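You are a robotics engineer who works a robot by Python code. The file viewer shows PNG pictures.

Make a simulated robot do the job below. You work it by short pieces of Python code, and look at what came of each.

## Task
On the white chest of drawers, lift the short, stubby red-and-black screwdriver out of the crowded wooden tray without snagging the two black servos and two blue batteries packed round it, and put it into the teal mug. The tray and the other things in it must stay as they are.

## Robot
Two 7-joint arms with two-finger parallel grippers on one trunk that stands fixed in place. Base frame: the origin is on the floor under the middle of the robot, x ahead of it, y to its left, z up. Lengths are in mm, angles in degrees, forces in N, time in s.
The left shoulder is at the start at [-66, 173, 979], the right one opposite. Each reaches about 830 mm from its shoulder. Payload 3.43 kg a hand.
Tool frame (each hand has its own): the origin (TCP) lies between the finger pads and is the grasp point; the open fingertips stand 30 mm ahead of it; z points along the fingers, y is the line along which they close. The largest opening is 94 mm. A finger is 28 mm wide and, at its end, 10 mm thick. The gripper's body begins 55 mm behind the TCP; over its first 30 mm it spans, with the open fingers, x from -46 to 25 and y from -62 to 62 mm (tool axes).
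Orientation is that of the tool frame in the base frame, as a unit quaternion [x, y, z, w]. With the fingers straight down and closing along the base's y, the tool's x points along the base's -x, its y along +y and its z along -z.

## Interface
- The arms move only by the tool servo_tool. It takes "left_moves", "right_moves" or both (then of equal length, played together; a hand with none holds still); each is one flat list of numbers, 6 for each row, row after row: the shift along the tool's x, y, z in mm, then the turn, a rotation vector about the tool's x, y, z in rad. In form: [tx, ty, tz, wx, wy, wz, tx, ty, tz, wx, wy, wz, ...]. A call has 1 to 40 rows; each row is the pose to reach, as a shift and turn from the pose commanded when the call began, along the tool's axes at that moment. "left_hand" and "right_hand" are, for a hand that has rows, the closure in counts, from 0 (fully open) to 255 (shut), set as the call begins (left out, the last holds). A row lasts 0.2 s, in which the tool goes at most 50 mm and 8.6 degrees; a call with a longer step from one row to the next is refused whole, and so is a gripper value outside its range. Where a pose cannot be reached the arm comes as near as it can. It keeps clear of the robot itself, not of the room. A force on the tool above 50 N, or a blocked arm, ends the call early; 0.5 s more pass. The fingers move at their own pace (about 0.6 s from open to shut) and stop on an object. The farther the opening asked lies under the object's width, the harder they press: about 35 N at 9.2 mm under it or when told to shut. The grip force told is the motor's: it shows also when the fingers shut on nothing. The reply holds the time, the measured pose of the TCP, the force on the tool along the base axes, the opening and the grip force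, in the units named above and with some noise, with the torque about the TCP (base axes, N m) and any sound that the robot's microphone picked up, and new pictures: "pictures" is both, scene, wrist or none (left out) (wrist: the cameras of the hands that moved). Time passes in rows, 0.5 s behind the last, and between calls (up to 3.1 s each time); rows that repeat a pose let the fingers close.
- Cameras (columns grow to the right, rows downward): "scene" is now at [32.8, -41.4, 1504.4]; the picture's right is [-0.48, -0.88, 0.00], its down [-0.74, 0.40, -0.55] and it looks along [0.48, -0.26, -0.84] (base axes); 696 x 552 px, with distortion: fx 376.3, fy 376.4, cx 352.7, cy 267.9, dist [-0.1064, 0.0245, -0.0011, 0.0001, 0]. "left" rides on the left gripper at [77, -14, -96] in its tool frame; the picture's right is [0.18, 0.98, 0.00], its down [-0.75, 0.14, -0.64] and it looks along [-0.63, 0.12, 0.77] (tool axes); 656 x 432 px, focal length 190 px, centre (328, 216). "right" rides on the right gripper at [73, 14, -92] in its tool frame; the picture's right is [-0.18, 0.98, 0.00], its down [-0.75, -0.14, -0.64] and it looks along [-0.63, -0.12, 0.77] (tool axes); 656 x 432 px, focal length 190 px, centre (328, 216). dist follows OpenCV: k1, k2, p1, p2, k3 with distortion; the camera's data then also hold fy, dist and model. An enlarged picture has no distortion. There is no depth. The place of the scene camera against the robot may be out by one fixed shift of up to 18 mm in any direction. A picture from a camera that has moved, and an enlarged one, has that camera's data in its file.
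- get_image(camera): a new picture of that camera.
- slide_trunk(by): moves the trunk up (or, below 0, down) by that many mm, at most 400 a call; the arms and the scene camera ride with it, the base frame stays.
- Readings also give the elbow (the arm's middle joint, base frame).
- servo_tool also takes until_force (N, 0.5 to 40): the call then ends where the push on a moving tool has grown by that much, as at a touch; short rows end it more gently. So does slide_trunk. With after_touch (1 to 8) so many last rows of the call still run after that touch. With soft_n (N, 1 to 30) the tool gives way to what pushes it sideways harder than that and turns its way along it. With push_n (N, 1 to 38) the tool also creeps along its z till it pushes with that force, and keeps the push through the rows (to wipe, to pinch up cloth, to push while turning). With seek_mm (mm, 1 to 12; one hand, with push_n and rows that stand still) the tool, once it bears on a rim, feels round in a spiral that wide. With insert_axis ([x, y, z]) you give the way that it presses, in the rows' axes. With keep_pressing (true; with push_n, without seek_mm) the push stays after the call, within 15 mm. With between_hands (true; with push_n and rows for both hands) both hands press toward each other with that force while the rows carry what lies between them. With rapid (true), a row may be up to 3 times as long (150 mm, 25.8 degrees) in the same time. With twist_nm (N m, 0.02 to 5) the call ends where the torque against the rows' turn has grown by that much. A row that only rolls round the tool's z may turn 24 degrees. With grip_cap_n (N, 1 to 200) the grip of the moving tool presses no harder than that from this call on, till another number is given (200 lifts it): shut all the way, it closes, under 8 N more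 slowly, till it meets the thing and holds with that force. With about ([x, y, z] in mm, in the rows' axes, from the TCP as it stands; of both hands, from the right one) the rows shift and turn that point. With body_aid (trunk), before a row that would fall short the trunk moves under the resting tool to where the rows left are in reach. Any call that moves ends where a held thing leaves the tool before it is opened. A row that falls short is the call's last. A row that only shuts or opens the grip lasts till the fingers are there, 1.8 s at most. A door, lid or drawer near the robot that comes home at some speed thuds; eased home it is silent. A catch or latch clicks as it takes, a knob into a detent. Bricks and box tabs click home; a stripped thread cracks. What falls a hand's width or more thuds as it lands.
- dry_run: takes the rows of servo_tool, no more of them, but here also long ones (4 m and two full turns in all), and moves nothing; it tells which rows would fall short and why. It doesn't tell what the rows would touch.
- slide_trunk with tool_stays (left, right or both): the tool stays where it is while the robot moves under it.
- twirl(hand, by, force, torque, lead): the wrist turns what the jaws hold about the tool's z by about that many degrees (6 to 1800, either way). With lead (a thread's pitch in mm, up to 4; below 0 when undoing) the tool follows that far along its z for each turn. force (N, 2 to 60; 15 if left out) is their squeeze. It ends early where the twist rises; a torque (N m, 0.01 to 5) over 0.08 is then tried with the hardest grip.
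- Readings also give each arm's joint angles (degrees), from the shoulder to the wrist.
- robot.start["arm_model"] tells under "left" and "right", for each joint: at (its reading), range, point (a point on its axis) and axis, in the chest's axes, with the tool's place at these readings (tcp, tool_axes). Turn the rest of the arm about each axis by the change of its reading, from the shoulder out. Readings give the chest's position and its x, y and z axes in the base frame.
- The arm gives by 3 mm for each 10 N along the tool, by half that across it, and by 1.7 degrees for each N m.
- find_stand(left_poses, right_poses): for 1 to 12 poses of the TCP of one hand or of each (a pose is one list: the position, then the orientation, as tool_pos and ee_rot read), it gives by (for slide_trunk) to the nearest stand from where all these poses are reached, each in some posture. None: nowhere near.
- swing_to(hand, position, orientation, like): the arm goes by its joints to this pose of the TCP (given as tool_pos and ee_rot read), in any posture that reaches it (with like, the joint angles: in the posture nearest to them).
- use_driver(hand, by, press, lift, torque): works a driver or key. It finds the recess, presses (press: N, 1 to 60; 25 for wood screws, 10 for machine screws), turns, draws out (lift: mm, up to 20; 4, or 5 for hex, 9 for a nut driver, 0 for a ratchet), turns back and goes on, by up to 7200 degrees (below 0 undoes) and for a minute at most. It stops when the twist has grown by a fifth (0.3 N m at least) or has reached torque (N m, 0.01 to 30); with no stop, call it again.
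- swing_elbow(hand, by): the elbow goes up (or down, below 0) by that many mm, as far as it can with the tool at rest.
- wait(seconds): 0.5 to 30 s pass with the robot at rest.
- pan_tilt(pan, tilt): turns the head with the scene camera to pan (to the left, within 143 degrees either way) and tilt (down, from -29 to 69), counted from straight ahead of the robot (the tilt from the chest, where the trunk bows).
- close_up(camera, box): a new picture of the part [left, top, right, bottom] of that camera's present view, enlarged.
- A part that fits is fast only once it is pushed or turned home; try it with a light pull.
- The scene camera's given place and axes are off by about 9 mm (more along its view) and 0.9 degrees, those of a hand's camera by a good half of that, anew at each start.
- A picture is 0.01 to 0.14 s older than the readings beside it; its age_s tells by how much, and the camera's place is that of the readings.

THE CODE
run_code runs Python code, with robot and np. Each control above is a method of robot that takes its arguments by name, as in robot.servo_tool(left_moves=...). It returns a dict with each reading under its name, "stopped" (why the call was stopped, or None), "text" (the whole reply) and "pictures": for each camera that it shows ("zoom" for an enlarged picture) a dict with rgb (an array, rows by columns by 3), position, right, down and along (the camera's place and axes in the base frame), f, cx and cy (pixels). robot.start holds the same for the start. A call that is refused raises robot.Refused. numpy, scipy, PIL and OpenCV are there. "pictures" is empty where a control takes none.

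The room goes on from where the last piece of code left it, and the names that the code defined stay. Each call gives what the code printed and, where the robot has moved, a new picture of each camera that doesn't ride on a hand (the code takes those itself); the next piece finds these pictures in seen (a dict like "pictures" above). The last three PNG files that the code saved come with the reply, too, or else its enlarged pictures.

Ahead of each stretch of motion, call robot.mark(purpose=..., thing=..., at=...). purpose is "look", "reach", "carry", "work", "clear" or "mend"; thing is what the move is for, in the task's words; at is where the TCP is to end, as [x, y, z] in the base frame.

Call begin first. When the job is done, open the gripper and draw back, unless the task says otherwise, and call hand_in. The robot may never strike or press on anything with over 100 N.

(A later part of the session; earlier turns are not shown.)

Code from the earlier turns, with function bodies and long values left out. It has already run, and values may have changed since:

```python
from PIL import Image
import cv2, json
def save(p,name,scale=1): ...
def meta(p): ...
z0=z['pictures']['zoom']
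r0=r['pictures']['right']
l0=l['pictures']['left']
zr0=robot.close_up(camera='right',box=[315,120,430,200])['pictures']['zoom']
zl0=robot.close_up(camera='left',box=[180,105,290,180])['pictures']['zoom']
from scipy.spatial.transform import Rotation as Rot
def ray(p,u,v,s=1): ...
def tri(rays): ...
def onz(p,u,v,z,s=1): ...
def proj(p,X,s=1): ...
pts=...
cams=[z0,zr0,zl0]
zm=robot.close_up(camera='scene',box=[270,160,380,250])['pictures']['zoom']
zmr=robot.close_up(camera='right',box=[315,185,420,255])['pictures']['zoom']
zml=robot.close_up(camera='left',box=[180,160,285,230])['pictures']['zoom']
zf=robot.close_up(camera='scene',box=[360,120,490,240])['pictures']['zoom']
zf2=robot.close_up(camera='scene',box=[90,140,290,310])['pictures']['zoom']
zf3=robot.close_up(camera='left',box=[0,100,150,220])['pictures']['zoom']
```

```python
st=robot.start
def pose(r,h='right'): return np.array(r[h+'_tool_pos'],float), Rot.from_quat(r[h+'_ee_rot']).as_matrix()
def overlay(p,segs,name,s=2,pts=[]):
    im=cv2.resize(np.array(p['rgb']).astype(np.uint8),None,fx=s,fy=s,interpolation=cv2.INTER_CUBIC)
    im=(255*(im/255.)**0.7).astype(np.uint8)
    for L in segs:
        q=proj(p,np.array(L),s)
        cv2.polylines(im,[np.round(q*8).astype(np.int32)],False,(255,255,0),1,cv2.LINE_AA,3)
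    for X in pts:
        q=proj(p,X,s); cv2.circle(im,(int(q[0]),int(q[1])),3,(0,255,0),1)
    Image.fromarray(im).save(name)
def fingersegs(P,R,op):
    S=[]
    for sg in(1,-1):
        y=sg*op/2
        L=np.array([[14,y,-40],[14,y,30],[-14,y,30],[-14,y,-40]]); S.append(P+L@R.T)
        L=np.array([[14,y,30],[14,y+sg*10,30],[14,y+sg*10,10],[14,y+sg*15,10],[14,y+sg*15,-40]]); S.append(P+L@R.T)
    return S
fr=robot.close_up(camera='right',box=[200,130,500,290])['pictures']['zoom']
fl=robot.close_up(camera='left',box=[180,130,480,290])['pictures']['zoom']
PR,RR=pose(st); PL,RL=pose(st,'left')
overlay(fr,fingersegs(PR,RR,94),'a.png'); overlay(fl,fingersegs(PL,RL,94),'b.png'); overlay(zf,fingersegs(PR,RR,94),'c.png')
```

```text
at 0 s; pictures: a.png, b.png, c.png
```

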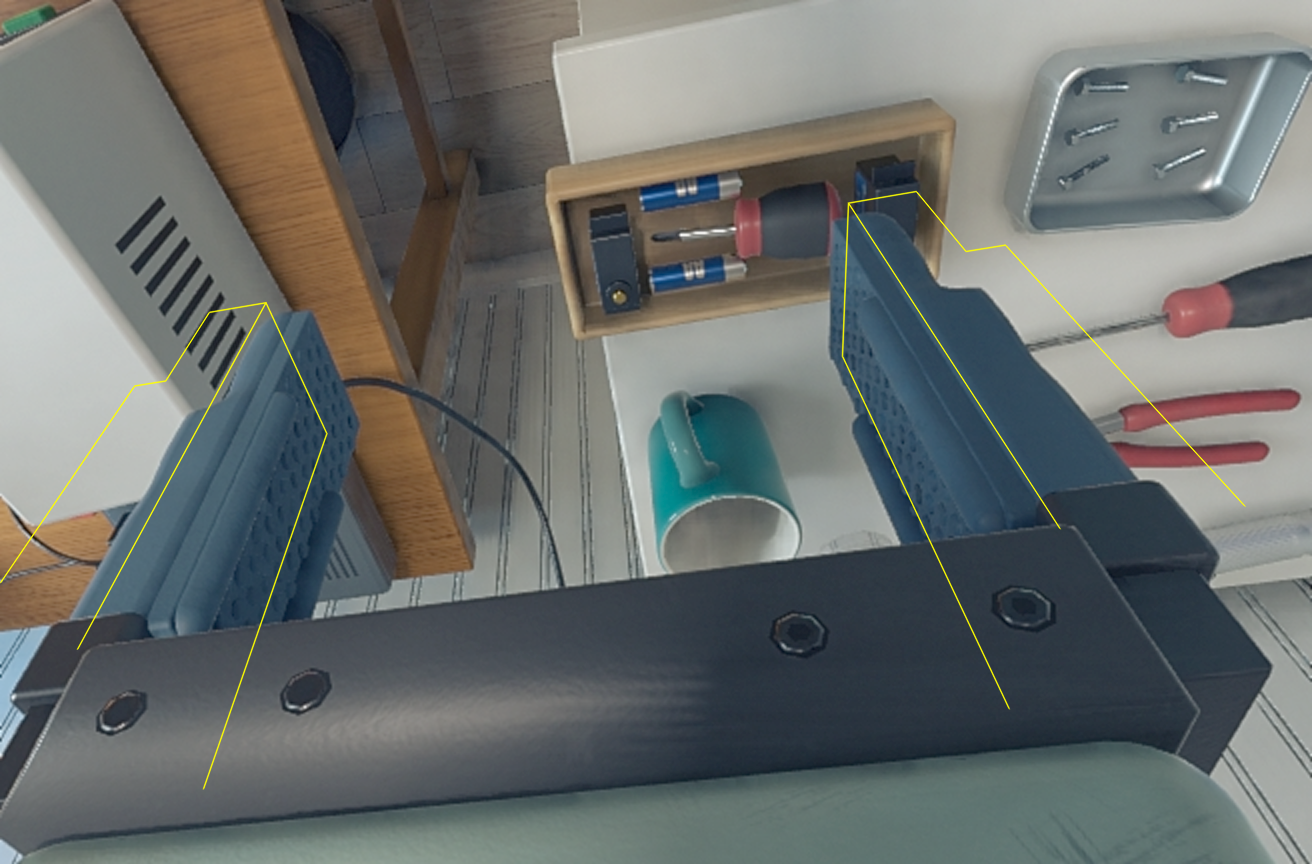

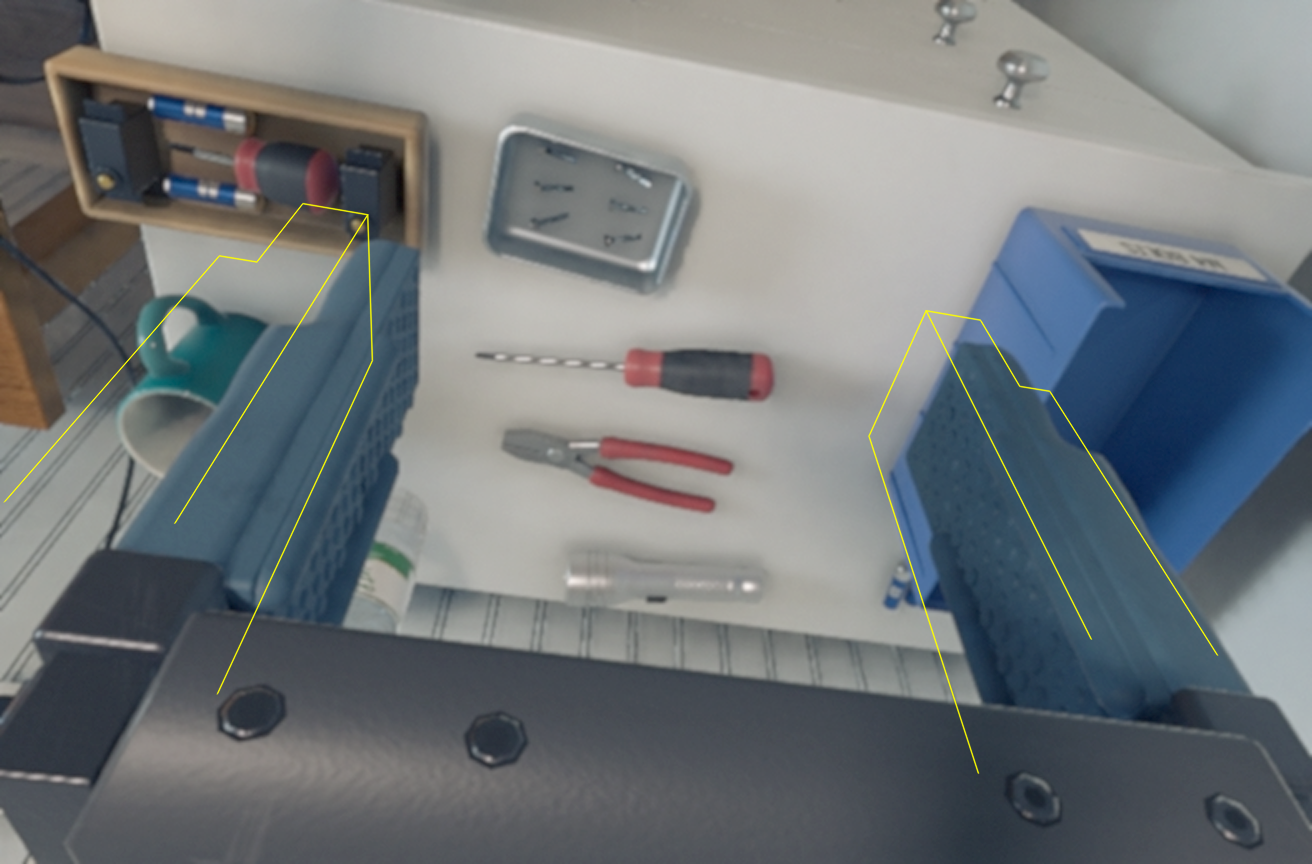

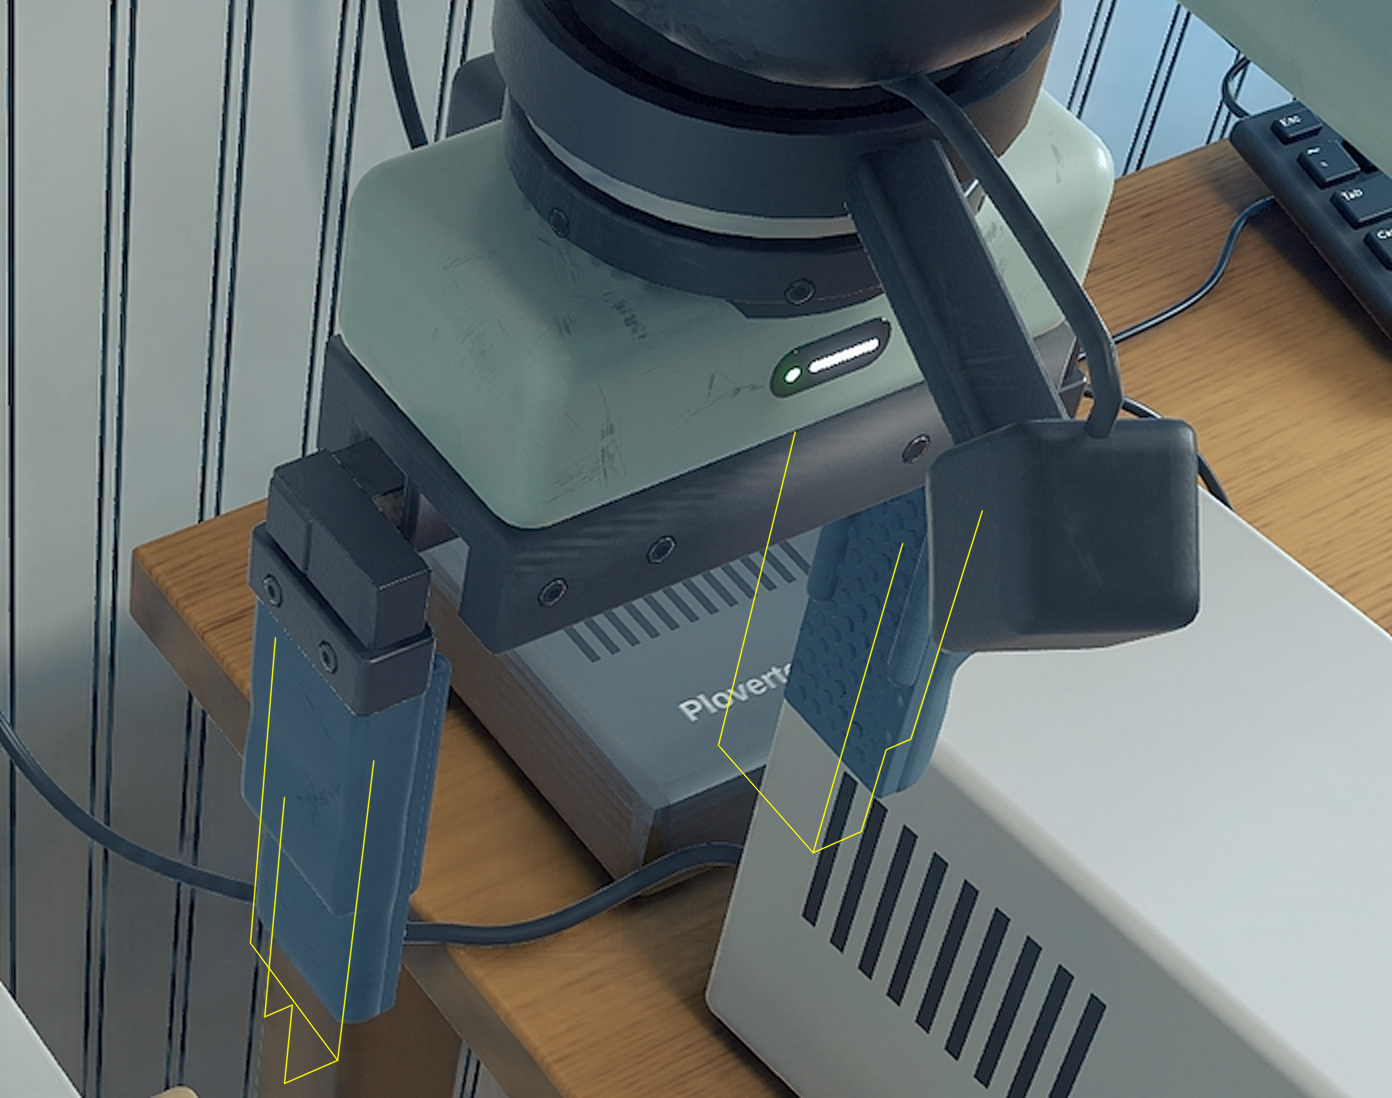

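```python
from scipy.optimize import least_squares
# views: name -> (pic, cam, P, R)
V={'z0':(z0,'s',None,None),'zm':(zm,'s',None,None),'zf':(zf,'s',None,None),'zf2':(zf2,'s',None,None),
   'zr0':(zr0,'r',PR,RR),'zmr':(zmr,'r',PR,RR),'fr':(fr,'r',PR,RR),'r0':(r0,'r',PR,RR),
   'zl0':(zl0,'l',PL,RL),'zml':(zml,'l',PL,RL),'fl':(fl,'l',PL,RL),'zf3':(zf3,'l',PL,RL),'l0':(l0,'l',PL,RL)}
def corr(v,c):
    p,cam,P,R=V[v] if isinstance(v,str) else v
    k={'s':0,'r':6,'l':12}[cam]; t=c[k:k+3]; w=np.radians(c[k+3:k+6])
    if R is not None: t=R@t; w=R@w
    Q=Rot.from_rotvec(w).as_matrix()
    q=dict(p); q['position']=p['position']+t
    for a in('right','down','along'): q[a]=Q@p[a]
    return q
def hp(n,h,op=94):
    wx,oy,zt,xs,y1,y2,zs=h
    if n[0]=='t': return np.array([wx*(1 if n[1]=='+' else -1),(oy-47+op/2)*(1 if n[2]=='+' else -1),zt])
    return np.array([xs,(y1 if n[2]=='1' else y2)*(1 if n[1]=='+' else -1),zs])
HO=[('fr',PR,RR,94,{'t+-':(309,312),'t--':(358,426),'t++':(834,221),'t-+':(831,357),'s-2':(121,711),'s-1':(306,691),'s+1':(799,634),'s+2':(1023,608)}),
('fl',PL,RL,94,{'t+-':(418,250),'t--':(418,385),'t++':(957,342),'t-+':(906,460),'s-2':(251,712),'s-1':(495,738),'s+1':(1033,797),'s+2':(1234,820)}),
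('zf',PR,RR,94,{'s+2':(553,592),'s+1':(661,549),'s-1':(916,448),'t+-':(880,797),'t--':(785,700),'t++':(394,1010)}),
('zf2',PL,RL,94,{'s+2':(413,685),'s+1':(551,635),'s-2':(994,474),'t++':(616,1006),'t-+':(581,875),'t+-':(1162,780)})]
WO={k:{n:q for n,q in zip(('z0','zr0','zl0'),v) if q} for k,v in pts.items() if k not in('tray_farL',)}
WO['fs1']={'zf3':(188,423),'zf':(327,658)}; WO['fs2']={'zf3':(304,555),'zf':(272,590)}
WO['longtip']={'zf2':(1209,781),'fl':(476,356)}
WO['pl1']={'zf2':(603,774),'fl':(714,507),'fr':(1268,450)}
WO['pl2']={'zf2':(617,862),'fl':(733,468),'fr':(1300,400)}
WO['deskc']={'zm':(1164,232),'zml':(146,610),'fr':(472,568)}
def BA(verbose=True):
    names=list(WO)
    X0=[tri([ray(V[v][0],*q,2) for v,q in WO[n].items()])[0] for n in names]
    h0=np.array([13,47,30,25,22,40,-60.]); hs=np.array([1,1.5,0.5,1.5,10,10,8])
    cs=np.array([12]*3+[0.7]*3+([3.2]*3+[0.35]*3)*2)
    def res(x,det=False):
        c=x[:18];h=x[18:25];X=x[25:].reshape(-1,3)
        C={v:corr(v,c) for v in V}
        out=[c/cs,(h-h0)/hs];D=[]
        for v,P,R,op,o in HO:
            for n,q in o.items():
                Y=P+R@hp(n,h,op); dist=np.linalg.norm(Y-C[v]['position'])
                sg=np.hypot(2,2*C[v]['f']*(0.4 if V[v][1]=='s' else 0.2)/dist)
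                e=proj(C[v],Y,2)-q; out.append(e/sg); D.append((v,n,e))
        for n,Y in zip(names,X):
            for v,q in WO[n].items():
                dist=np.linalg.norm(Y-C[v]['position'])
                sg=np.hypot(1.5,2*C[v]['f']*(0.3 if n[:4] in('gold','serv','tip','shaf') else 1)/dist)
                e=proj(C[v],Y,2)-q; out.append(e/sg); D.append((v,n,e))
        return D if det else np.concatenate(out)
    x0=np.concatenate([np.zeros(18),h0,np.ravel(X0)])
    s=least_squares(res,x0,loss='soft_l1')
    sd=np.sqrt(np.diag(np.linalg.inv(s.jac.T@s.jac)))
    if verbose:
        print(s.cost); print(np.round(s.x[:18].reshape(3,6),2).tolist()); print(s.x[18:25])
        for n,Y,e in zip(names,s.x[25:].reshape(-1,3),sd[25:].reshape(-1,3)): print(n,Y,e)
        print([(v,n,e) for v,n,e in res(s.x,True) if np.linalg.norm(e)>4])
    return s.x[:18],s.x[18:25],dict(zip(names,s.x[25:].reshape(-1,3)))
cc,hh,W=BA()
```

```text
25.766547727057336
[[-1.74, 12.22, -16.15, -0.55, -0.49, 0.14], [9.67, -1.35, -14.6, -0.11, 0.13, -0.07], [5.19, -7.15, -0.92, 0.56, -0.09, 0.06]]
[ 13.8  47.7  30.1  24.4  21.5  39.2 -63.1]
goldR [ 441.  -285.2  846.9] [1.7 0.9 2.5]
goldL [ 440.2 -150.6  848.1] [2.9 1.2 4.8]
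tip [ 429.9 -265.3  810.4] [1.7 0.8 2.6]
tray_nearR [ 391.3 -310.4  828.4] [1.8 1.4 3.3]
tray_farR [ 471.1 -310.5  827.4] [2.4 1.5 3.6]
tray_nearL [ 391.2 -125.4  827.8] [1.7 0.9 2.8]
servoR_c1 [ 412.4 -294.6  838.7] [1.6 0.9 2.5]
servoR_c2 [ 411.6 -275.5  840.2] [1.6 0.8 2.4]
shaftmark [ 429.2 -249.8  814.4] [1.7 0.8 2.6]
chestcorner [ 337.7 -298.8  796.3] [1.9 1.2 4.4]
fs1 [ 309.8 -226.4 1156.2] [1.2 1.8 1.6]
fs2 [ 324.7 -226.3 1156.2] [1.4 1.8 1.6]
longtip [554.7 -89.8 788.6] [18.6  2.9 25.7]
pl1 [647.9 104.5 806. ] [3.4 1.9 3.8]
pl2 [607.3 109.  806.2] [3.1 1.8 3.6]
deskc [ 727.3 -442.6  742.3] [6.  3.7 6.3]
[('fl', 't++', array([5.4, 0.2])), ('zf', 't--', array([-0.3, -8. ])), ('zf', 't++', array([-0.1, -5.8])), ('zf2', 't-+', array([-2.7,  3. ])), ('z0', 'tray_nearR', array([3.2, 3.7])), ('z0', 'tray_nearL', array([-0.4,  4.2])), ('zl0', 'tray_nearL', array([-2.9,  6.1]))]
at 0 s; pictures: none, as the robot has not moved
```

```python
C={v:corr(v,cc) for v in V}
def T(o): return tri([ray(C[v],*q,2) for v,q in o.items()])
print('inner nearR',T({'z0':(1153,497),'zr0':(176,401),'zl0':(172,266)}))
print('inner farR',T({'z0':(979,258),'zr0':(238,727),'zl0':(268,620)}))
print('inner nearL',T({'z0':(394,841),'zr0':(1122,232),'zl0':(1093,435)}))
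print('farL',onz(C['z0'],250,572,828,2))
print('servoL c',T({'z0':(492,683),'zr0':(958,377),'zl0':(923,512)}),T({'z0':(411,719),'zr0':(1063,360),'zl0':(1016,526)}))
print('servoL tab',T({'z0':(510,730),'zr0':(949,320),'zl0':(933,461)}),T({'z0':(424,768),'zr0':(1054,302),'zl0':(1028,479)}))
print('servoL far tab',onz(C['z0'],401,540,832,2),onz(C['z0'],320,573,832,2))
print('servoL bottom',T({'z0':(503,775),'zr0':(908,303),'zl0':(972,452)}),T({'z0':(421,808),'zr0':(1005,287),'zl0':(1061,466)}))
print('servoR bottom',T({'z0':(979,556),'zr0':(339,407),'zl0':(415,349)}))
print('bat near nub',T({'z0':(757,657),'zl0':(681,393)}),'far',T({'z0':(658,500),'zl0':(706,597)}))
for q in [(376,395),(622,356),(400,597),(632,560)]: print(onz(C['zr0'],*q,810,2))
# mug rim
rim={'zm':[(421,480),(445,405),(520,343),(640,312),(740,327),(820,385),(858,460),(835,540),(760,603),(640,628),(540,609),(460,555)],
'zmr':[(446,640),(470,575),(530,515),(650,479),(760,494),(830,545),(852,600),(836,660),(470,705)],
'zml':[(338,595),(355,535),(400,501),(480,493),(352,650),(400,707),(450,740)]}
rimin={'zm':[(443,480),(465,410),(530,357),(640,331),(735,344),(805,395),(835,465),(815,535),(745,591),(640,614),(545,598),(472,552)],
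'zmr':[(464,640),(486,570),(545,524),(660,492),(760,508),(820,552),(838,600),(825,655),(482,700)],
'zml':[(360,590),(375,545),(410,520),(480,508),(560,522),(610,549),(368,645),(410,697),(455,733)]}
for rr in(rim,rimin):
    f=lambda x:[np.linalg.norm(onz(C[v],*q,x[2],2)[:2]-x[:2])-x[3] for v in rr for q in rr[v]]
    s=least_squares(f,[560,-250,890,40]); print('mug',s.x,np.std(s.fun))
mug=s.x
for q in [(560,920),(660,944),(760,925)]:
    for zz in(795,800): print(np.linalg.norm(onz(C['zm'],*q,zz,2)[:2]-mug[:2]),end=' ')
print('chest far corner',onz(C['zm'],466,80,798,2))
print('bottle',onz(C['zm'],115,540,805,2),onz(C['zf2'],1205,490,798,2),onz(C['zf2'],1083,10,1010,2))
print(robot.dry_run.__doc__)
```

```text
inner nearR (array([ 393.5, -306.6,  829.7]), [0.4, 0.2, 0.3])
inner farR (array([ 468.6, -306.8,  827.7]), [0.3, 0.5, 0.2])
inner nearL (array([ 394.1, -128.9,  828.2]), [0.4, 0.3, 0.4])
farL [ 467.5 -129.5  828. ]
servoL c (array([ 412. , -160.5,  839.3]), [0.0, 0.0, 0.0]) (array([ 411.3, -141.8,  840.2]), [0.3, 0.3, 0.5])
servoL tab (array([ 404.1, -160.3,  831.7]), [0.3, 0.3, 0.1]) (array([ 404.3, -141.1,  831.6]), [0.3, 0.3, 0.1])
servoL far tab [ 457.2 -160.2  832. ] [ 457.7 -141.7  832. ]
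servoL bottom (array([ 411.6, -160.1,  803.5]), [0.3, 0.3, 0.6]) (array([ 411.6, -141.2,  803.9]), [0.3, 0.3, 0.1])
servoR bottom (array([ 411.3, -275.4,  805.1]), [0.1, 0.2, 0.2])
bat near nub (array([ 408.9, -219.3,  808.9]), [0.1, 0.1]) far (array([ 453.1, -218.1,  812. ]), [0.3, 0.3])
[ 407.9 -267.7  810. ]
[ 408.9 -218.1  810. ]
[ 454. -268.  810.]
[ 454.4 -218.   810. ]
mug [ 578.  -245.6  893.5   39.4] 0.5720796482021678
mug [ 578.3 -245.3  893.    35.9] 0.6726156882098511
33.61169483477242 36.46219553230882 32.09340399361889 36.05972327196269 32.710759857633256 36.312277607814046 chest far corner [ 792.3 -296.8  798. ]
bottle [ 691.2 -173.2  805. ] [ 683.1 -139.1  798. ] [ 701.3 -145.9 1010. ]
None
at 0 s; pictures: none, as the robot has not moved
```

```python
def axdist(o,d,A,u):
    n=np.cross(d,u); n/=np.linalg.norm(n)
    r=(o-A)@n
    M=np.array([d,-u]).T; t=np.linalg.lstsq(M,A-o,rcond=None)[0]
    return t[1],r
# rings: butt ring (red/black), collar ring (red/black)
rings={'butt':{'z0':[(513,546),(541,580),(561,625),(572,670),(573,703)],'zr0':[(832,353),(839,400),(843,450),(840,510),(836,538)],'zl0':[(868,463),(843,495),(832,545),(835,595),(845,630)]},
'collar':{'z0':[(657,517),(682,550),(697,590),(701,633)],'zr0':[(666,395),(670,440),(672,490),(671,533)],'zl0':[(722,449),(698,480),(691,520),(695,555),(705,577)]}}
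def axis(x):
    u=np.array([x[2],1,x[3]]); u/=np.linalg.norm(u); return np.array([x[0],-200,x[1]]),u
def f(x):
    A,u=axis(x); out=[]
    for k,(s,r) in zip(rings,(x[4:6],x[6:8])):
        Cn=A+s*u; e1=np.cross(u,[0,0,1]); e1/=np.linalg.norm(e1); e2=np.cross(e1,u)
        th=np.linspace(0,2*np.pi,1440)[:,None]; ring=Cn+r*(np.cos(th)*e1+np.sin(th)*e2)
        for v,Q in rings[k].items():
            pr=proj(C[v],ring,2)
            for q in Q:
                i=np.argmin(np.linalg.norm(pr-q,axis=1)); t=pr[(i+1)%1439]-pr[i]; t/=np.linalg.norm(t)+1e-9
                e=pr[i]-q; out.append(e[0]*t[1]-e[1]*t[0])
    for k in('tip','shaftmark'):
        for v,q in WO[k].items(): out.append(4*axdist(*ray(C[v],*q,2),A,u)[1])
    return out
s=least_squares(f,[431,819,0,0.12,20,18,-12,14],diff_step=1e-5); np.set_printoptions(precision=2); print(s.x,np.std(s.fun))
A,u=axis(s.x)
sil={'z0':[(497,560),(513,545),(560,527),(600,518),(640,518),(657,516),(688,500),(705,505),(540,698),(560,709),(600,692),(660,668),(690,645),(704,633),(735,627)],
'zr0':[(612,405),(625,394),(666,395),(710,371),(770,360),(832,352),(855,372),(872,415),(876,440),(630,542),(671,534),(720,544),(780,543),(836,539)],
'zl0':[(686,435),(722,448),(780,444),(868,462),(903,485),(917,540),(900,600),(860,634),(760,607),(705,578),(670,573)]}
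for v in sil: print(v,[tuple(np.round(axdist(*ray(C[v],*q,2),A,u),1).tolist()) for q in sil[v]])
print((W['tip']-A)@u)
```

```text
[431.66 816.2    0.01   0.11  21.41  18.79 -10.73  14.34] 0.8719218431739387
z0 [(24.5, 16.5), (20.1, 18.3), (9.0, 18.6), (-0.1, 17.6), (-8.6, 14.8), (-12.4, 14.0), (-20.2, 15.0), (-23.5, 12.8), (25.9, -14.1), (22.6, -17.8), (13.0, -17.3), (-1.4, -16.9), (-9.5, -14.5), (-13.4, -13.1), (-20.5, -14.2)]
zr0 [(-21.2, -13.1), (-18.5, -14.9), (-10.4, -13.8), (-1.5, -17.5), (10.2, -18.2), (22.2, -18.3), (26.6, -14.0), (29.7, -5.3), (30.3, -0.4), (-19.0, 14.6), (-10.7, 13.9), (-1.0, 16.9), (11.0, 17.9), (22.0, 18.3)]
zl0 [(-20.7, -14.5), (-12.7, -13.7), (-0.4, -17.3), (18.7, -18.0), (26.8, -15.0), (31.2, -4.5), (29.4, 8.8), (22.0, 17.9), (-0.3, 17.2), (-13.0, 13.9), (-20.7, 14.6)]
-65.56754397733978
at 0 s; pictures: none, as the robot has not moved
```

```python
from scipy.spatial.transform import Slerp
def Rlean(a,yaw=0):
    a=np.radians(a); z=np.array([0,-np.sin(a),-np.cos(a)]); x=np.array([0,-np.cos(a),np.sin(a)])
    return Rot.from_euler('z',yaw,degrees=True).as_matrix()@np.array([x,np.cross(z,x),z]).T
def rows(P0,R0,poses):
    out=[]
    for P,R in poses: out+=list(R0.T@(P-P0))+list(Rot.from_matrix(R0.T@R).as_rotvec())
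    return [float(v) for v in out]
def sm(t): return t*t*(3-2*t)
def rint(Ra,Rb,t): return Ra@Rot.from_rotvec(t*Rot.from_matrix(Ra.T@Rb).as_rotvec()).as_matrix()
def bez(Ps,t):
    Ps=[np.array(p,float) for p in Ps]
    while len(Ps)>1: Ps=[a*(1-t)+b*t for a,b in zip(Ps[:-1],Ps[1:])]
    return Ps[0]
Rg=Rlean(18); G=np.array([430,-188,822.3]); Pg=G-19*Rg[:,2]; Ppre=Pg-62*Rg[:,2]
N=18
path1=[(bez([PR,PR+[50,45,-40],Ppre+[0,0,80],Ppre],sm(i/N)),rint(RR,Rg,sm(i/N))) for i in range(1,N+1)]
Rm=Rlean(-45); Pm=np.array([578,-240,898])-19*Rm[:,2]
rest=[(Pg,Rg),(Pg+[0,0,70],Rg),(Pm+[-70,20,90],Rlean(-20)),(Pm+[0,0,90],Rm),(Pm,Rm)]
d=robot.dry_run(right_moves=rows(PR,RR,path1+rest)); print(d['text']); print(Ppre,Pg,Pm)
```

```text
right hand would fall short: row 22, 23 (row 22: the arm is stretched; short by 75.0 mm and 27.0 degrees; no clear posture reaches the last pose from here; with body_aid the robot looks for a place from which the rows are in reach)
[ 430.   -162.97  899.34] [ 430.   -182.13  840.37] [ 578.   -253.44  911.44]
at 0 s; pictures: scene
```

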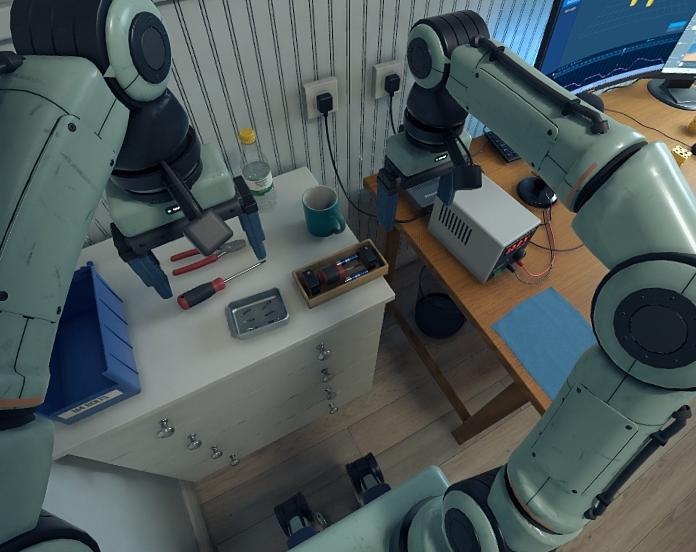

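```python
sh=np.array([-66,-173,979.])
for yaw in(-30,-45,-60,-75,-90):
  for be in (45,):
    Rm=Rlean(-be,yaw); Pm=np.array([578,-245,898])-19*Rm[:,2]
    rest=[(Pg,Rg),(Pg+[0,0,70],Rg)]+[((Pg+[0,0,120])*(1-t)+t*(Pm+[0,0,95]),rint(Rg,Rm,t)) for t in np.linspace(0,1,8)]+[(Pm+[0,0,45],Rm),(Pm,Rm)]
    d=robot.dry_run(right_moves=rows(PR,RR,path1+rest)); print(yaw,be,np.linalg.norm(Pm-205*Rm[:,2]-sh),d['text'])
print(d.keys())
```

```text
-30 45 607.2444306729042 every row is in reach
-45 45 568.2160760875237 every row is in reach
-60 45 534.5324416008949 every row is in reach
-75 45 509.7483753659348 every row is in reach
-90 45 496.9795946219617 every row is in reach
dict_keys(['stopped', 'text', 'every row is in reach', 'pictures'])
at 0 s; pictures: scene
```

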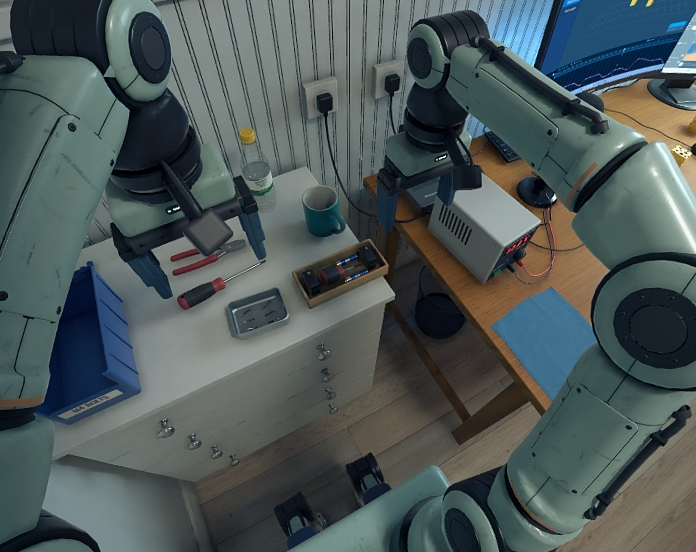

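```python
cur=[PR.copy(),RR.copy()]
def go(poses,**k):
    r=robot.servo_tool(right_moves=rows(cur[0],cur[1],poses),**k)
    if r['stopped'] is None: cur[0],cur[1]=np.array(poses[-1][0],float),poses[-1][1].copy()
    else: cur[0],cur[1]=pose(r)
    print('\n'.join(l for l in r['text'].split('\n') if not l.startswith('left'))); print('stopped',r['stopped'])
    P,R=pose(r); print('err',P-poses[-1][0],np.degrees(Rot.from_matrix(R@poses[-1][1].T).as_rotvec()))
    return r
robot.mark(purpose='reach',thing='stubby red-and-black screwdriver',at=Pg.round(1).tolist())
r1=go(path1,right_hand=133,pictures='wrist')
P1,R1=pose(r1); w1=r1['pictures']['right']; save(w1,'a.png',2)
q=proj(corr((w1,'r',P1,R1),cc),np.array([430,-210,820.])); print(q)
zr1=robot.close_up(camera='right',box=[int(q[0]-165),int(q[1]-110),int(q[0]+165),int(q[1]+110)])['pictures']['zoom']; save(zr1,'b.png',2)
z1=robot.close_up(camera='scene',box=[270,200,400,320])['pictures']['zoom']; save(z1,'c.png',2)
```

```text
time: 4.2
right_tool_pos: [429.0, -162.7, 899.9]
right_ee_rot: [0.698, -0.698, 0.113, 0.11]
right_ft_force: [0.0, -0.2, -1.5]
right_ft_torque: [-0.02, -0.04, 0.04]
right_opening: 44.6
right_gripper_force: 0.0
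right_joint angles: [-2.3, 34.3, 21.1, 82.5, -52.3, 78.1, -51.9]
right_elbow: [178.1, -237.8, 1182.4]
right joints allow a turn about the tool's z of: [250.0, -120.0]
trunk travel left (down, up): [-257.0, 78.0]
chest position: [-95.3, 0.7, 983.8]
chest axes: [[0.9872, 0.0, -0.1593], [0.0, 1.0, 0.0], [0.1593, 0.0, 0.9872]]
head pan, tilt: [-28.4, 56.8]
stopped None
err [-1.    0.27  0.56] [-0.15 -0.24  0.04]
[327.33 139.36]
at 4 s; pictures: scene, a.png, b.png, c.png
```

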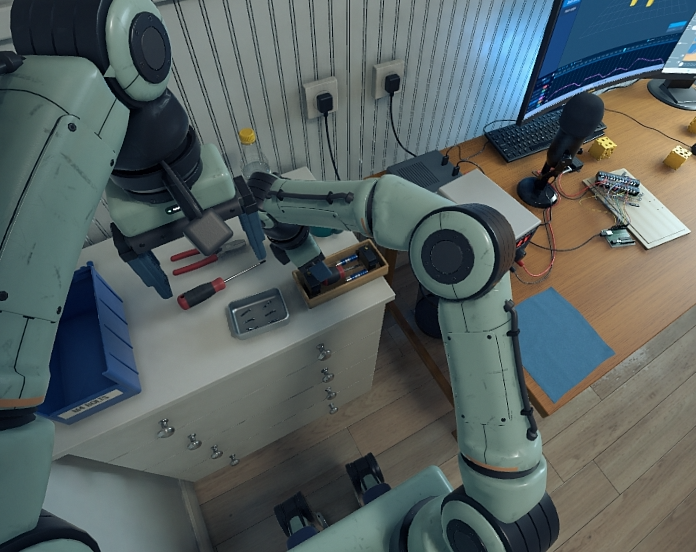

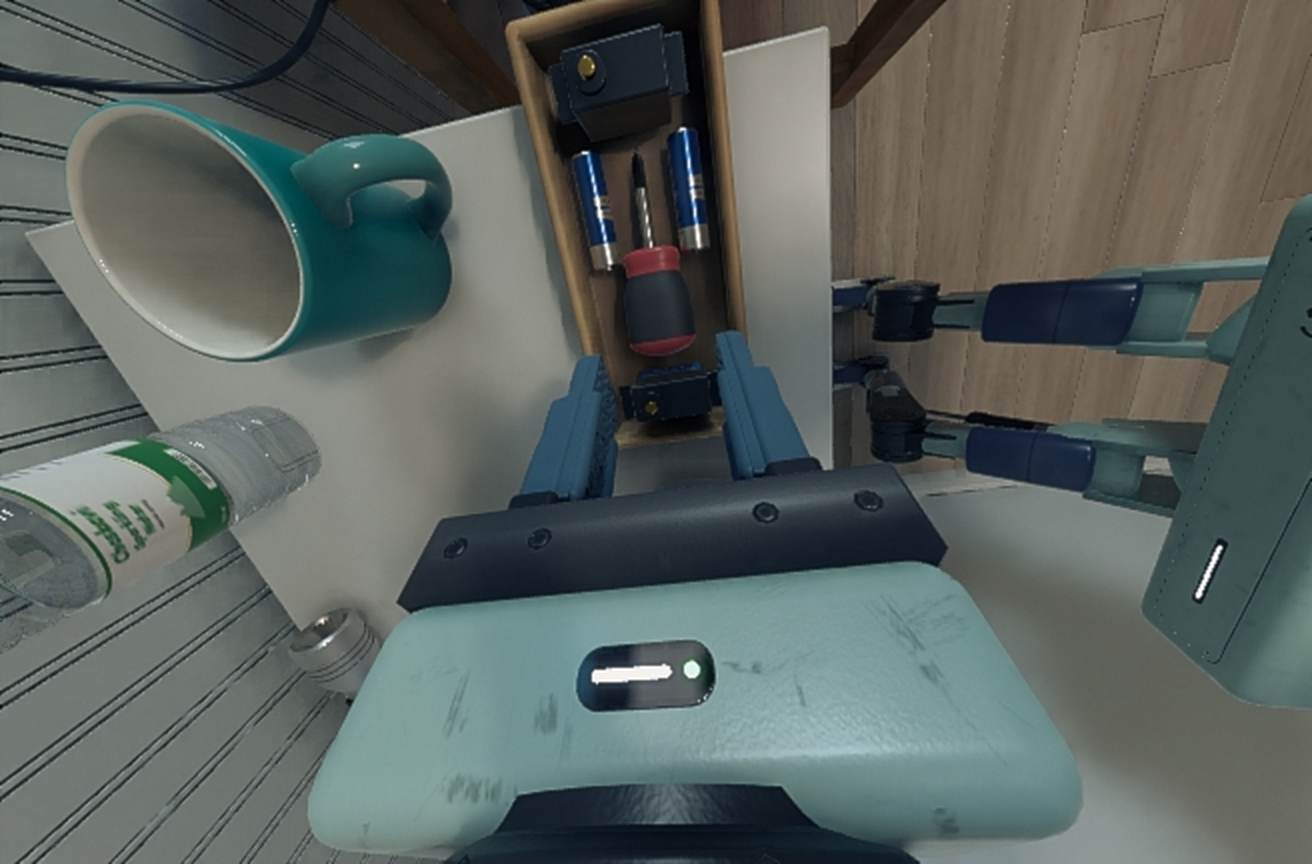

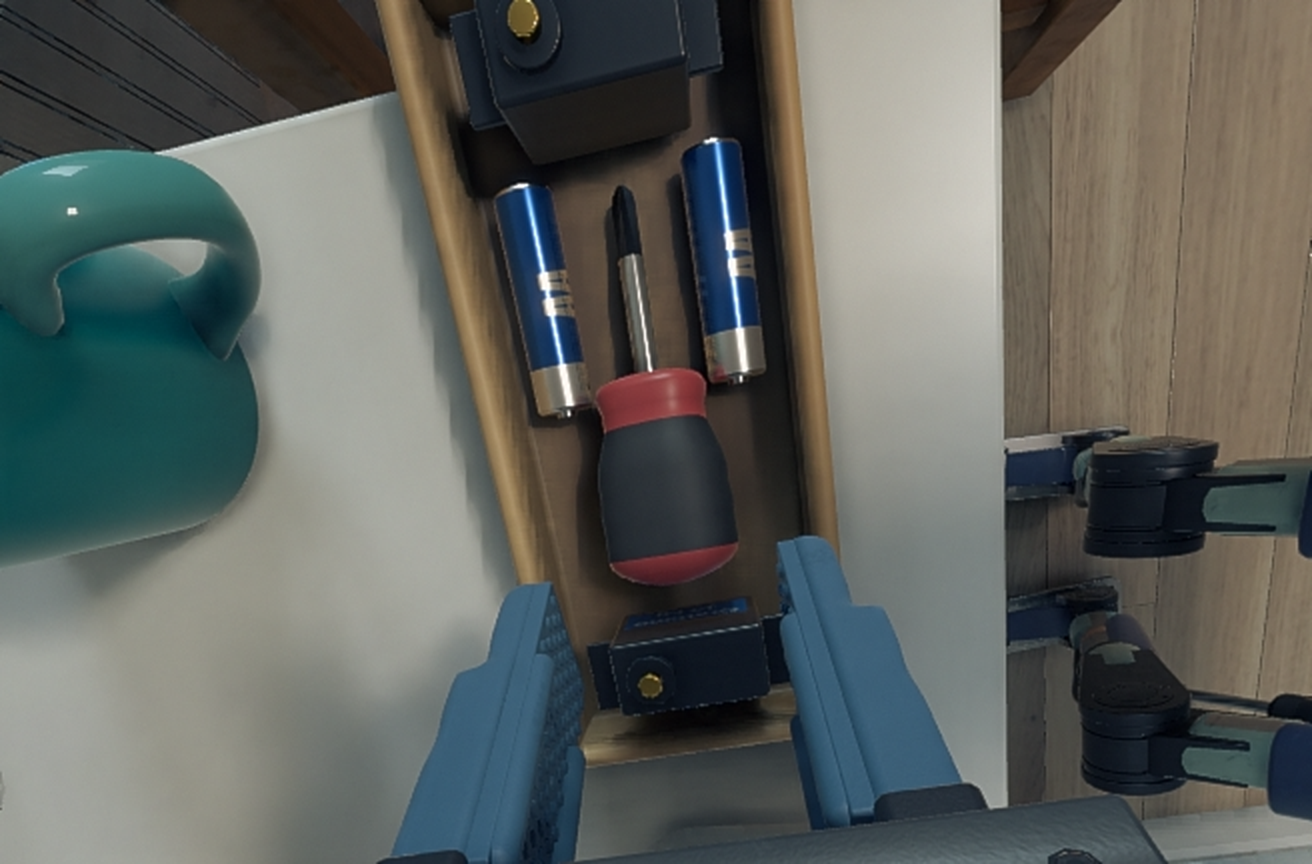

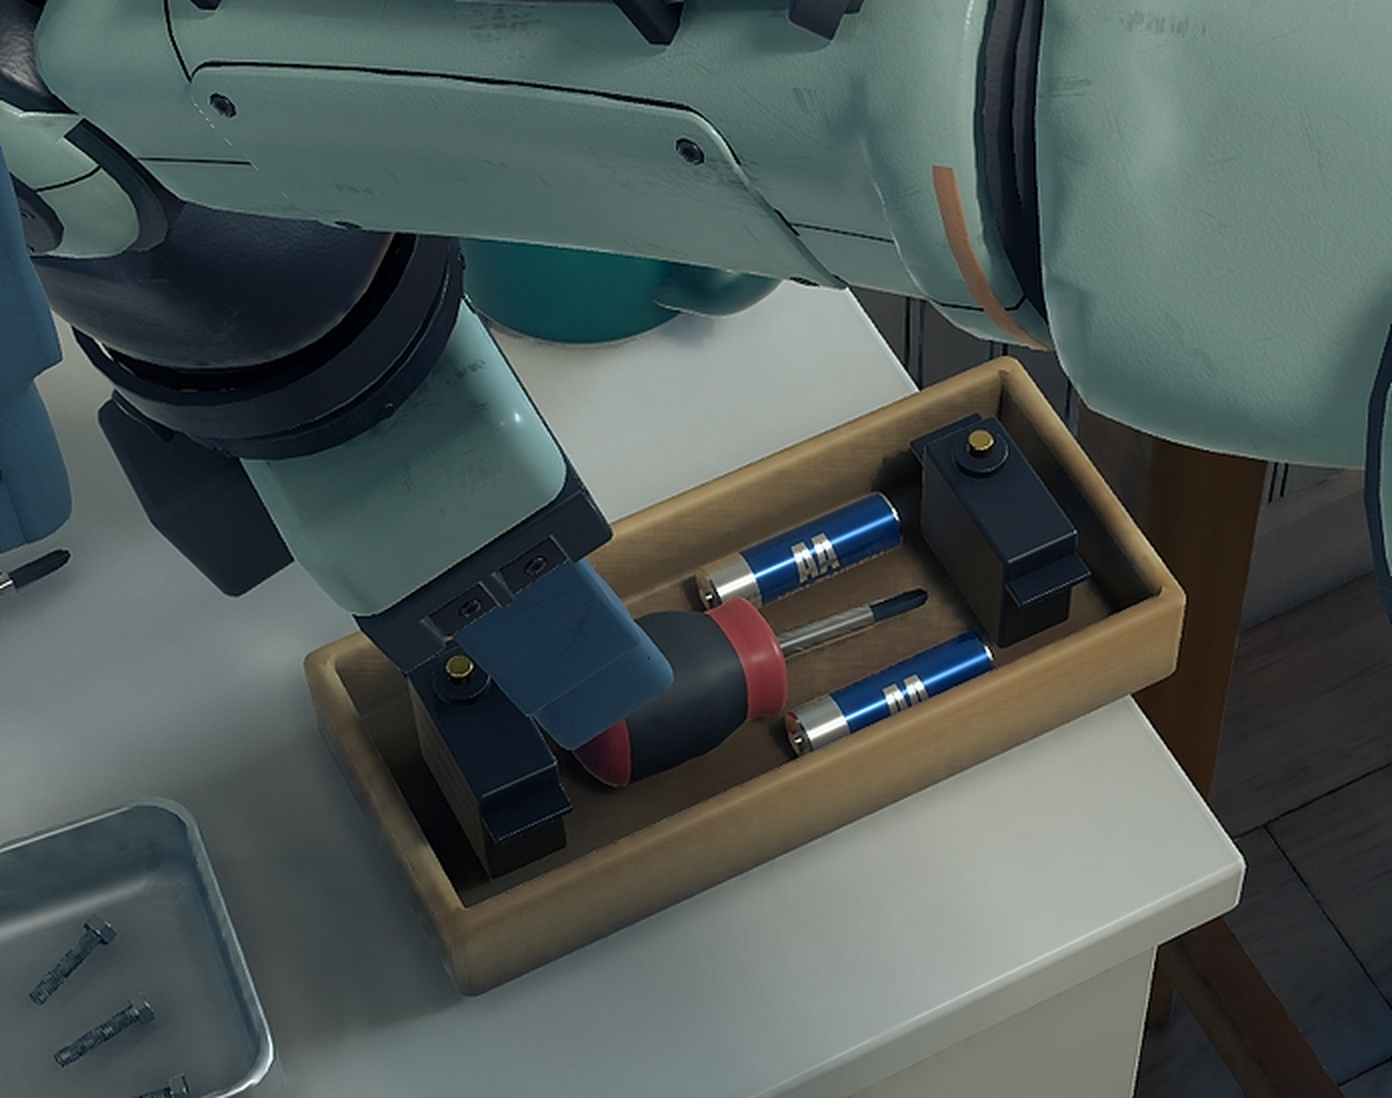

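```python
V['w1']=(w1,'r',P1,R1); V['zr1']=(zr1,'r',P1,R1); V['z1']=(z1,'s',None,None)
print(w1['position'],zr1['position'],R1.T@(zr1['position']-P1),RR.T@(r0['position']-PR))
WO['goldR']['zr1']=(522,15); WO['goldL']['zr1']=(650,686); WO['tip']['zr1']=(620,185)
WO['servoR_c2']['zr1']=(684,57); WO['servoR_c1']['w1']=(661,24); WO['chestcorner']['w1']=(826,29)
WO['servoL_c1']={'z0':(492,683),'zr0':(958,377),'zl0':(923,512),'zr1':(762,624)}
WO['servoL_c2']={'z0':(411,719),'zr0':(1063,360),'zl0':(1016,526),'zr1':(768,693)}
WO['servoL_b']={'z0':(503,775),'zr0':(908,303),'zl0':(972,452),'zr1':(751,594)}
WO['servoR_b']={'z0':(979,556),'zr0':(339,407),'zl0':(415,349),'zr1':(689,128)}
WO['nubN']={'z0':(757,657),'zl0':(681,393),'zr1':(738,380)}
WO['nubF']={'z0':(658,500),'zl0':(706,597),'zr1':(565,415)}
WO['tray_farR']['w1']=(511,27)
WO['chestfar']={'zm':(466,80),'w1':(25,234)}
WO.pop('shaftmark')
HO.append(('zr1',P1,R1,44.6,{'t+-':(552,583),'t++':(778,543)}))
cc,hh,W=BA()
C={v:corr(v,cc) for v in V}
sil['zr1']=[(596,397),(604,433),(598,470),(601,515),(610,566),(625,578),(665,586),(715,570),(738,542),(733,500),(725,455),(706,416),(705,380)]
prof_s=[-21,-19,-11,-1,10,21.5]
def f(x):
    A,u=axis(x); out=[]
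    for v in sil:
        for q in sil[v]:
            s_,r_=axdist(*ray(C[v],*q,2),A,u)
            out.append((abs(r_)-np.interp(s_,prof_s,x[4:]))*(1 if -21.5<s_<23 else 0))
    t=W['tip']-A; t=t-(t@u)*u; out+=list(2*t)
    return out
s=least_squares(f,[430,820,0,0.15,14,14.5,14,17.3,18,18.2]); print(s.x,np.std(s.fun)); A,u=axis(s.x)
for v in sil: print(v,[tuple(np.round(axdist(*ray(C[v],*q,2),A,u),1).tolist()) for q in sil[v]])
print('tray far inner floor',onz(C['zr1'],535,450,803.5,2),'rim inner',onz(C['zr1'],470,300,829,2),onz(C['zr1'],787,300,829,2),onz(C['zr1'],805,500,829,2))
zm1=robot.close_up(camera='right',box=[20,35,250,190])['pictures']['zoom']; save(zm1,'a.png',2); V['zm1']=(zm1,'r',P1,R1)
# finger outline in the plane x_tool=12
for q in [(512,591),(486,664),(456,674),(436,745),(398,857),(825,542),(853,605),(884,608),(907,670),(961,784),(552,658),(783,620)]:
    o,d=ray(C['zr1'],*q,2); o=R1.T@(o-P1); d=R1.T@d; X=o+d*(12.5-o[0])/d[0]; print(q,round(abs(X[1])-22.3,1),round(X[2],1))
overlay(C['zr1'],fingersegs(Pg,Rg,44.6)+fingersegs(P1,R1,44.6),'b.png')
```

```text
[ 415.9 -203.  1009.3] [ 415.9 -203.  1009.3] [ 72.38  12.67 -91.45] [ 72.63  13.35 -91.9 ]
37.109372679044064
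[[-0.93, 13.1, -16.61, -0.64, -0.47, 0.06], [9.23, -1.19, -14.41, -0.01, 0.15, -0.04], [4.88, -6.98, -0.8, 0.63, -0.07, 0.12]]
[ 13.83  47.61  29.9   24.11  21.51  39.17 -62.93]
goldR [ 440.81 -285.69  847.27] [0.47 0.51 1.32]
goldL [ 440.86 -151.62  847.06] [0.47 0.36 1.25]
tip [ 429.94 -266.07  810.47] [0.48 0.47 1.46]
tray_nearR [ 391.15 -310.96  828.81] [1.14 1.24 2.6 ]
tray_farR [ 470.19 -310.9   828.92] [1.2  1.12 2.42]
tray_nearL [ 391.4  -126.12  827.55] [1.08 0.66 2.38]
servoR_c1 [ 411.92 -294.96  839.63] [0.53 0.54 1.36]
servoR_c2 [ 411.71 -276.13  840.19] [0.4  0.48 1.29]
chestcorner [ 338.   -299.32  795.76] [0.62 0.8  1.77]
fs1 [ 309.69 -226.05 1156.56] [1.15 1.76 1.48]
fs2 [ 324.55 -226.03 1156.57] [1.3  1.8  1.52]
longtip [555.71 -90.92 787.14] [18.24  2.89 25.24]
pl1 [648.14 103.35 805.51] [2.23 1.34 2.75]
pl2 [607.5  107.87 805.65] [1.95 1.29 2.6 ]
deskc [ 726.28 -443.19  743.29] [4.19 2.92 4.59]
servoL_c1 [ 411.72 -161.18  839.74] [0.5  0.32 1.32]
servoL_c2 [ 411.62 -142.6   839.95] [0.39 0.36 1.25]
servoL_b [ 411.75 -160.93  803.14] [0.42 0.37 1.4 ]
servoR_b [ 411.56 -276.14  804.68] [0.45 0.5  1.44]
nubN [ 407.93 -219.16  811.07] [0.81 0.79 2.32]
nubF [ 454.02 -219.15  810.66] [1.26 0.93 2.92]
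chestfar [ 790.07 -297.9   799.91] [7.   2.34 4.91]
[('fl', 't++', array([ 6.77, -0.26])), ('zf', 't--', array([-0.96, -7.78])), ('zf', 't++', array([ 0.73, -5.87])), ('zf2', 't-+', array([-3.66,  3.5 ])), ('zr1', 't++', array([4.29, 1.34])), ('z0', 'tray_nearR', array([3.21, 3.34])), ('z0', 'tray_nearL', array([-0.31,  4.31])), ('zl0', 'tray_nearL', array([-2.93,  6.47]))]
[430.94 817.95   0.01   0.11  14.36  14.6   13.55  17.37  17.88  17.87] 0.24434288958418743
z0 [(24.2, 16.2), (19.8, 18.0), (8.7, 18.4), (-0.4, 17.4), (-8.9, 14.6), (-12.6, 13.8), (-20.5, 14.8), (-23.7, 12.6), (25.5, -14.3), (22.2, -17.9), (12.6, -17.5), (-1.7, -17.1), (-9.8, -14.7), (-13.7, -13.3), (-20.8, -14.4)]
zr0 [(-22.1, -12.9), (-19.5, -14.8), (-11.4, -13.7), (-2.6, -17.3), (9.1, -18.1), (21.0, -18.3), (25.4, -13.9), (28.5, -5.3), (29.2, -0.4), (-19.9, 14.6), (-11.6, 13.8), (-1.9, 16.8), (9.9, 17.8), (20.9, 18.1)]
zl0 [(-20.7, -14.5), (-12.8, -13.6), (-0.5, -17.3), (18.6, -18.0), (26.5, -15.1), (31.0, -4.6), (29.2, 8.6), (21.9, 17.7), (-0.4, 17.1), (-13.0, 13.8), (-20.6, 14.5)]
zr1 [(-20.9, 14.0), (-12.1, 13.4), (-3.3, 16.5), (7.9, 17.7), (21.3, 17.5), (25.1, 14.0), (28.9, 3.6), (26.7, -10.4), (20.3, -17.5), (9.5, -17.5), (-1.9, -16.9), (-12.1, -13.3), (-20.5, -14.2)]
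tray far inner floor [ 466.1 -211.8  803.5] rim inner [ 467.86 -245.85  829.  ] [ 395.54 -232.38  829.  ] [ 396.06 -188.11  829.  ]
(512, 591) 10.5 32.3
(486, 664) 11.1 5.8
(456, 674) 16.4 4.0
(436, 745) 15.4 -15.8
(398, 857) 15.1 -39.0
(825, 542) 8.9 30.5
(853, 605) 9.5 5.9
(884, 608) 14.1 3.5
(907, 670) 13.4 -14.4
(961, 784) 13.8 -39.0
(552, 658) -1.3 4.3
(783, 620) -2.5 4.7
at 4 s; pictures: a.png, b.png
```

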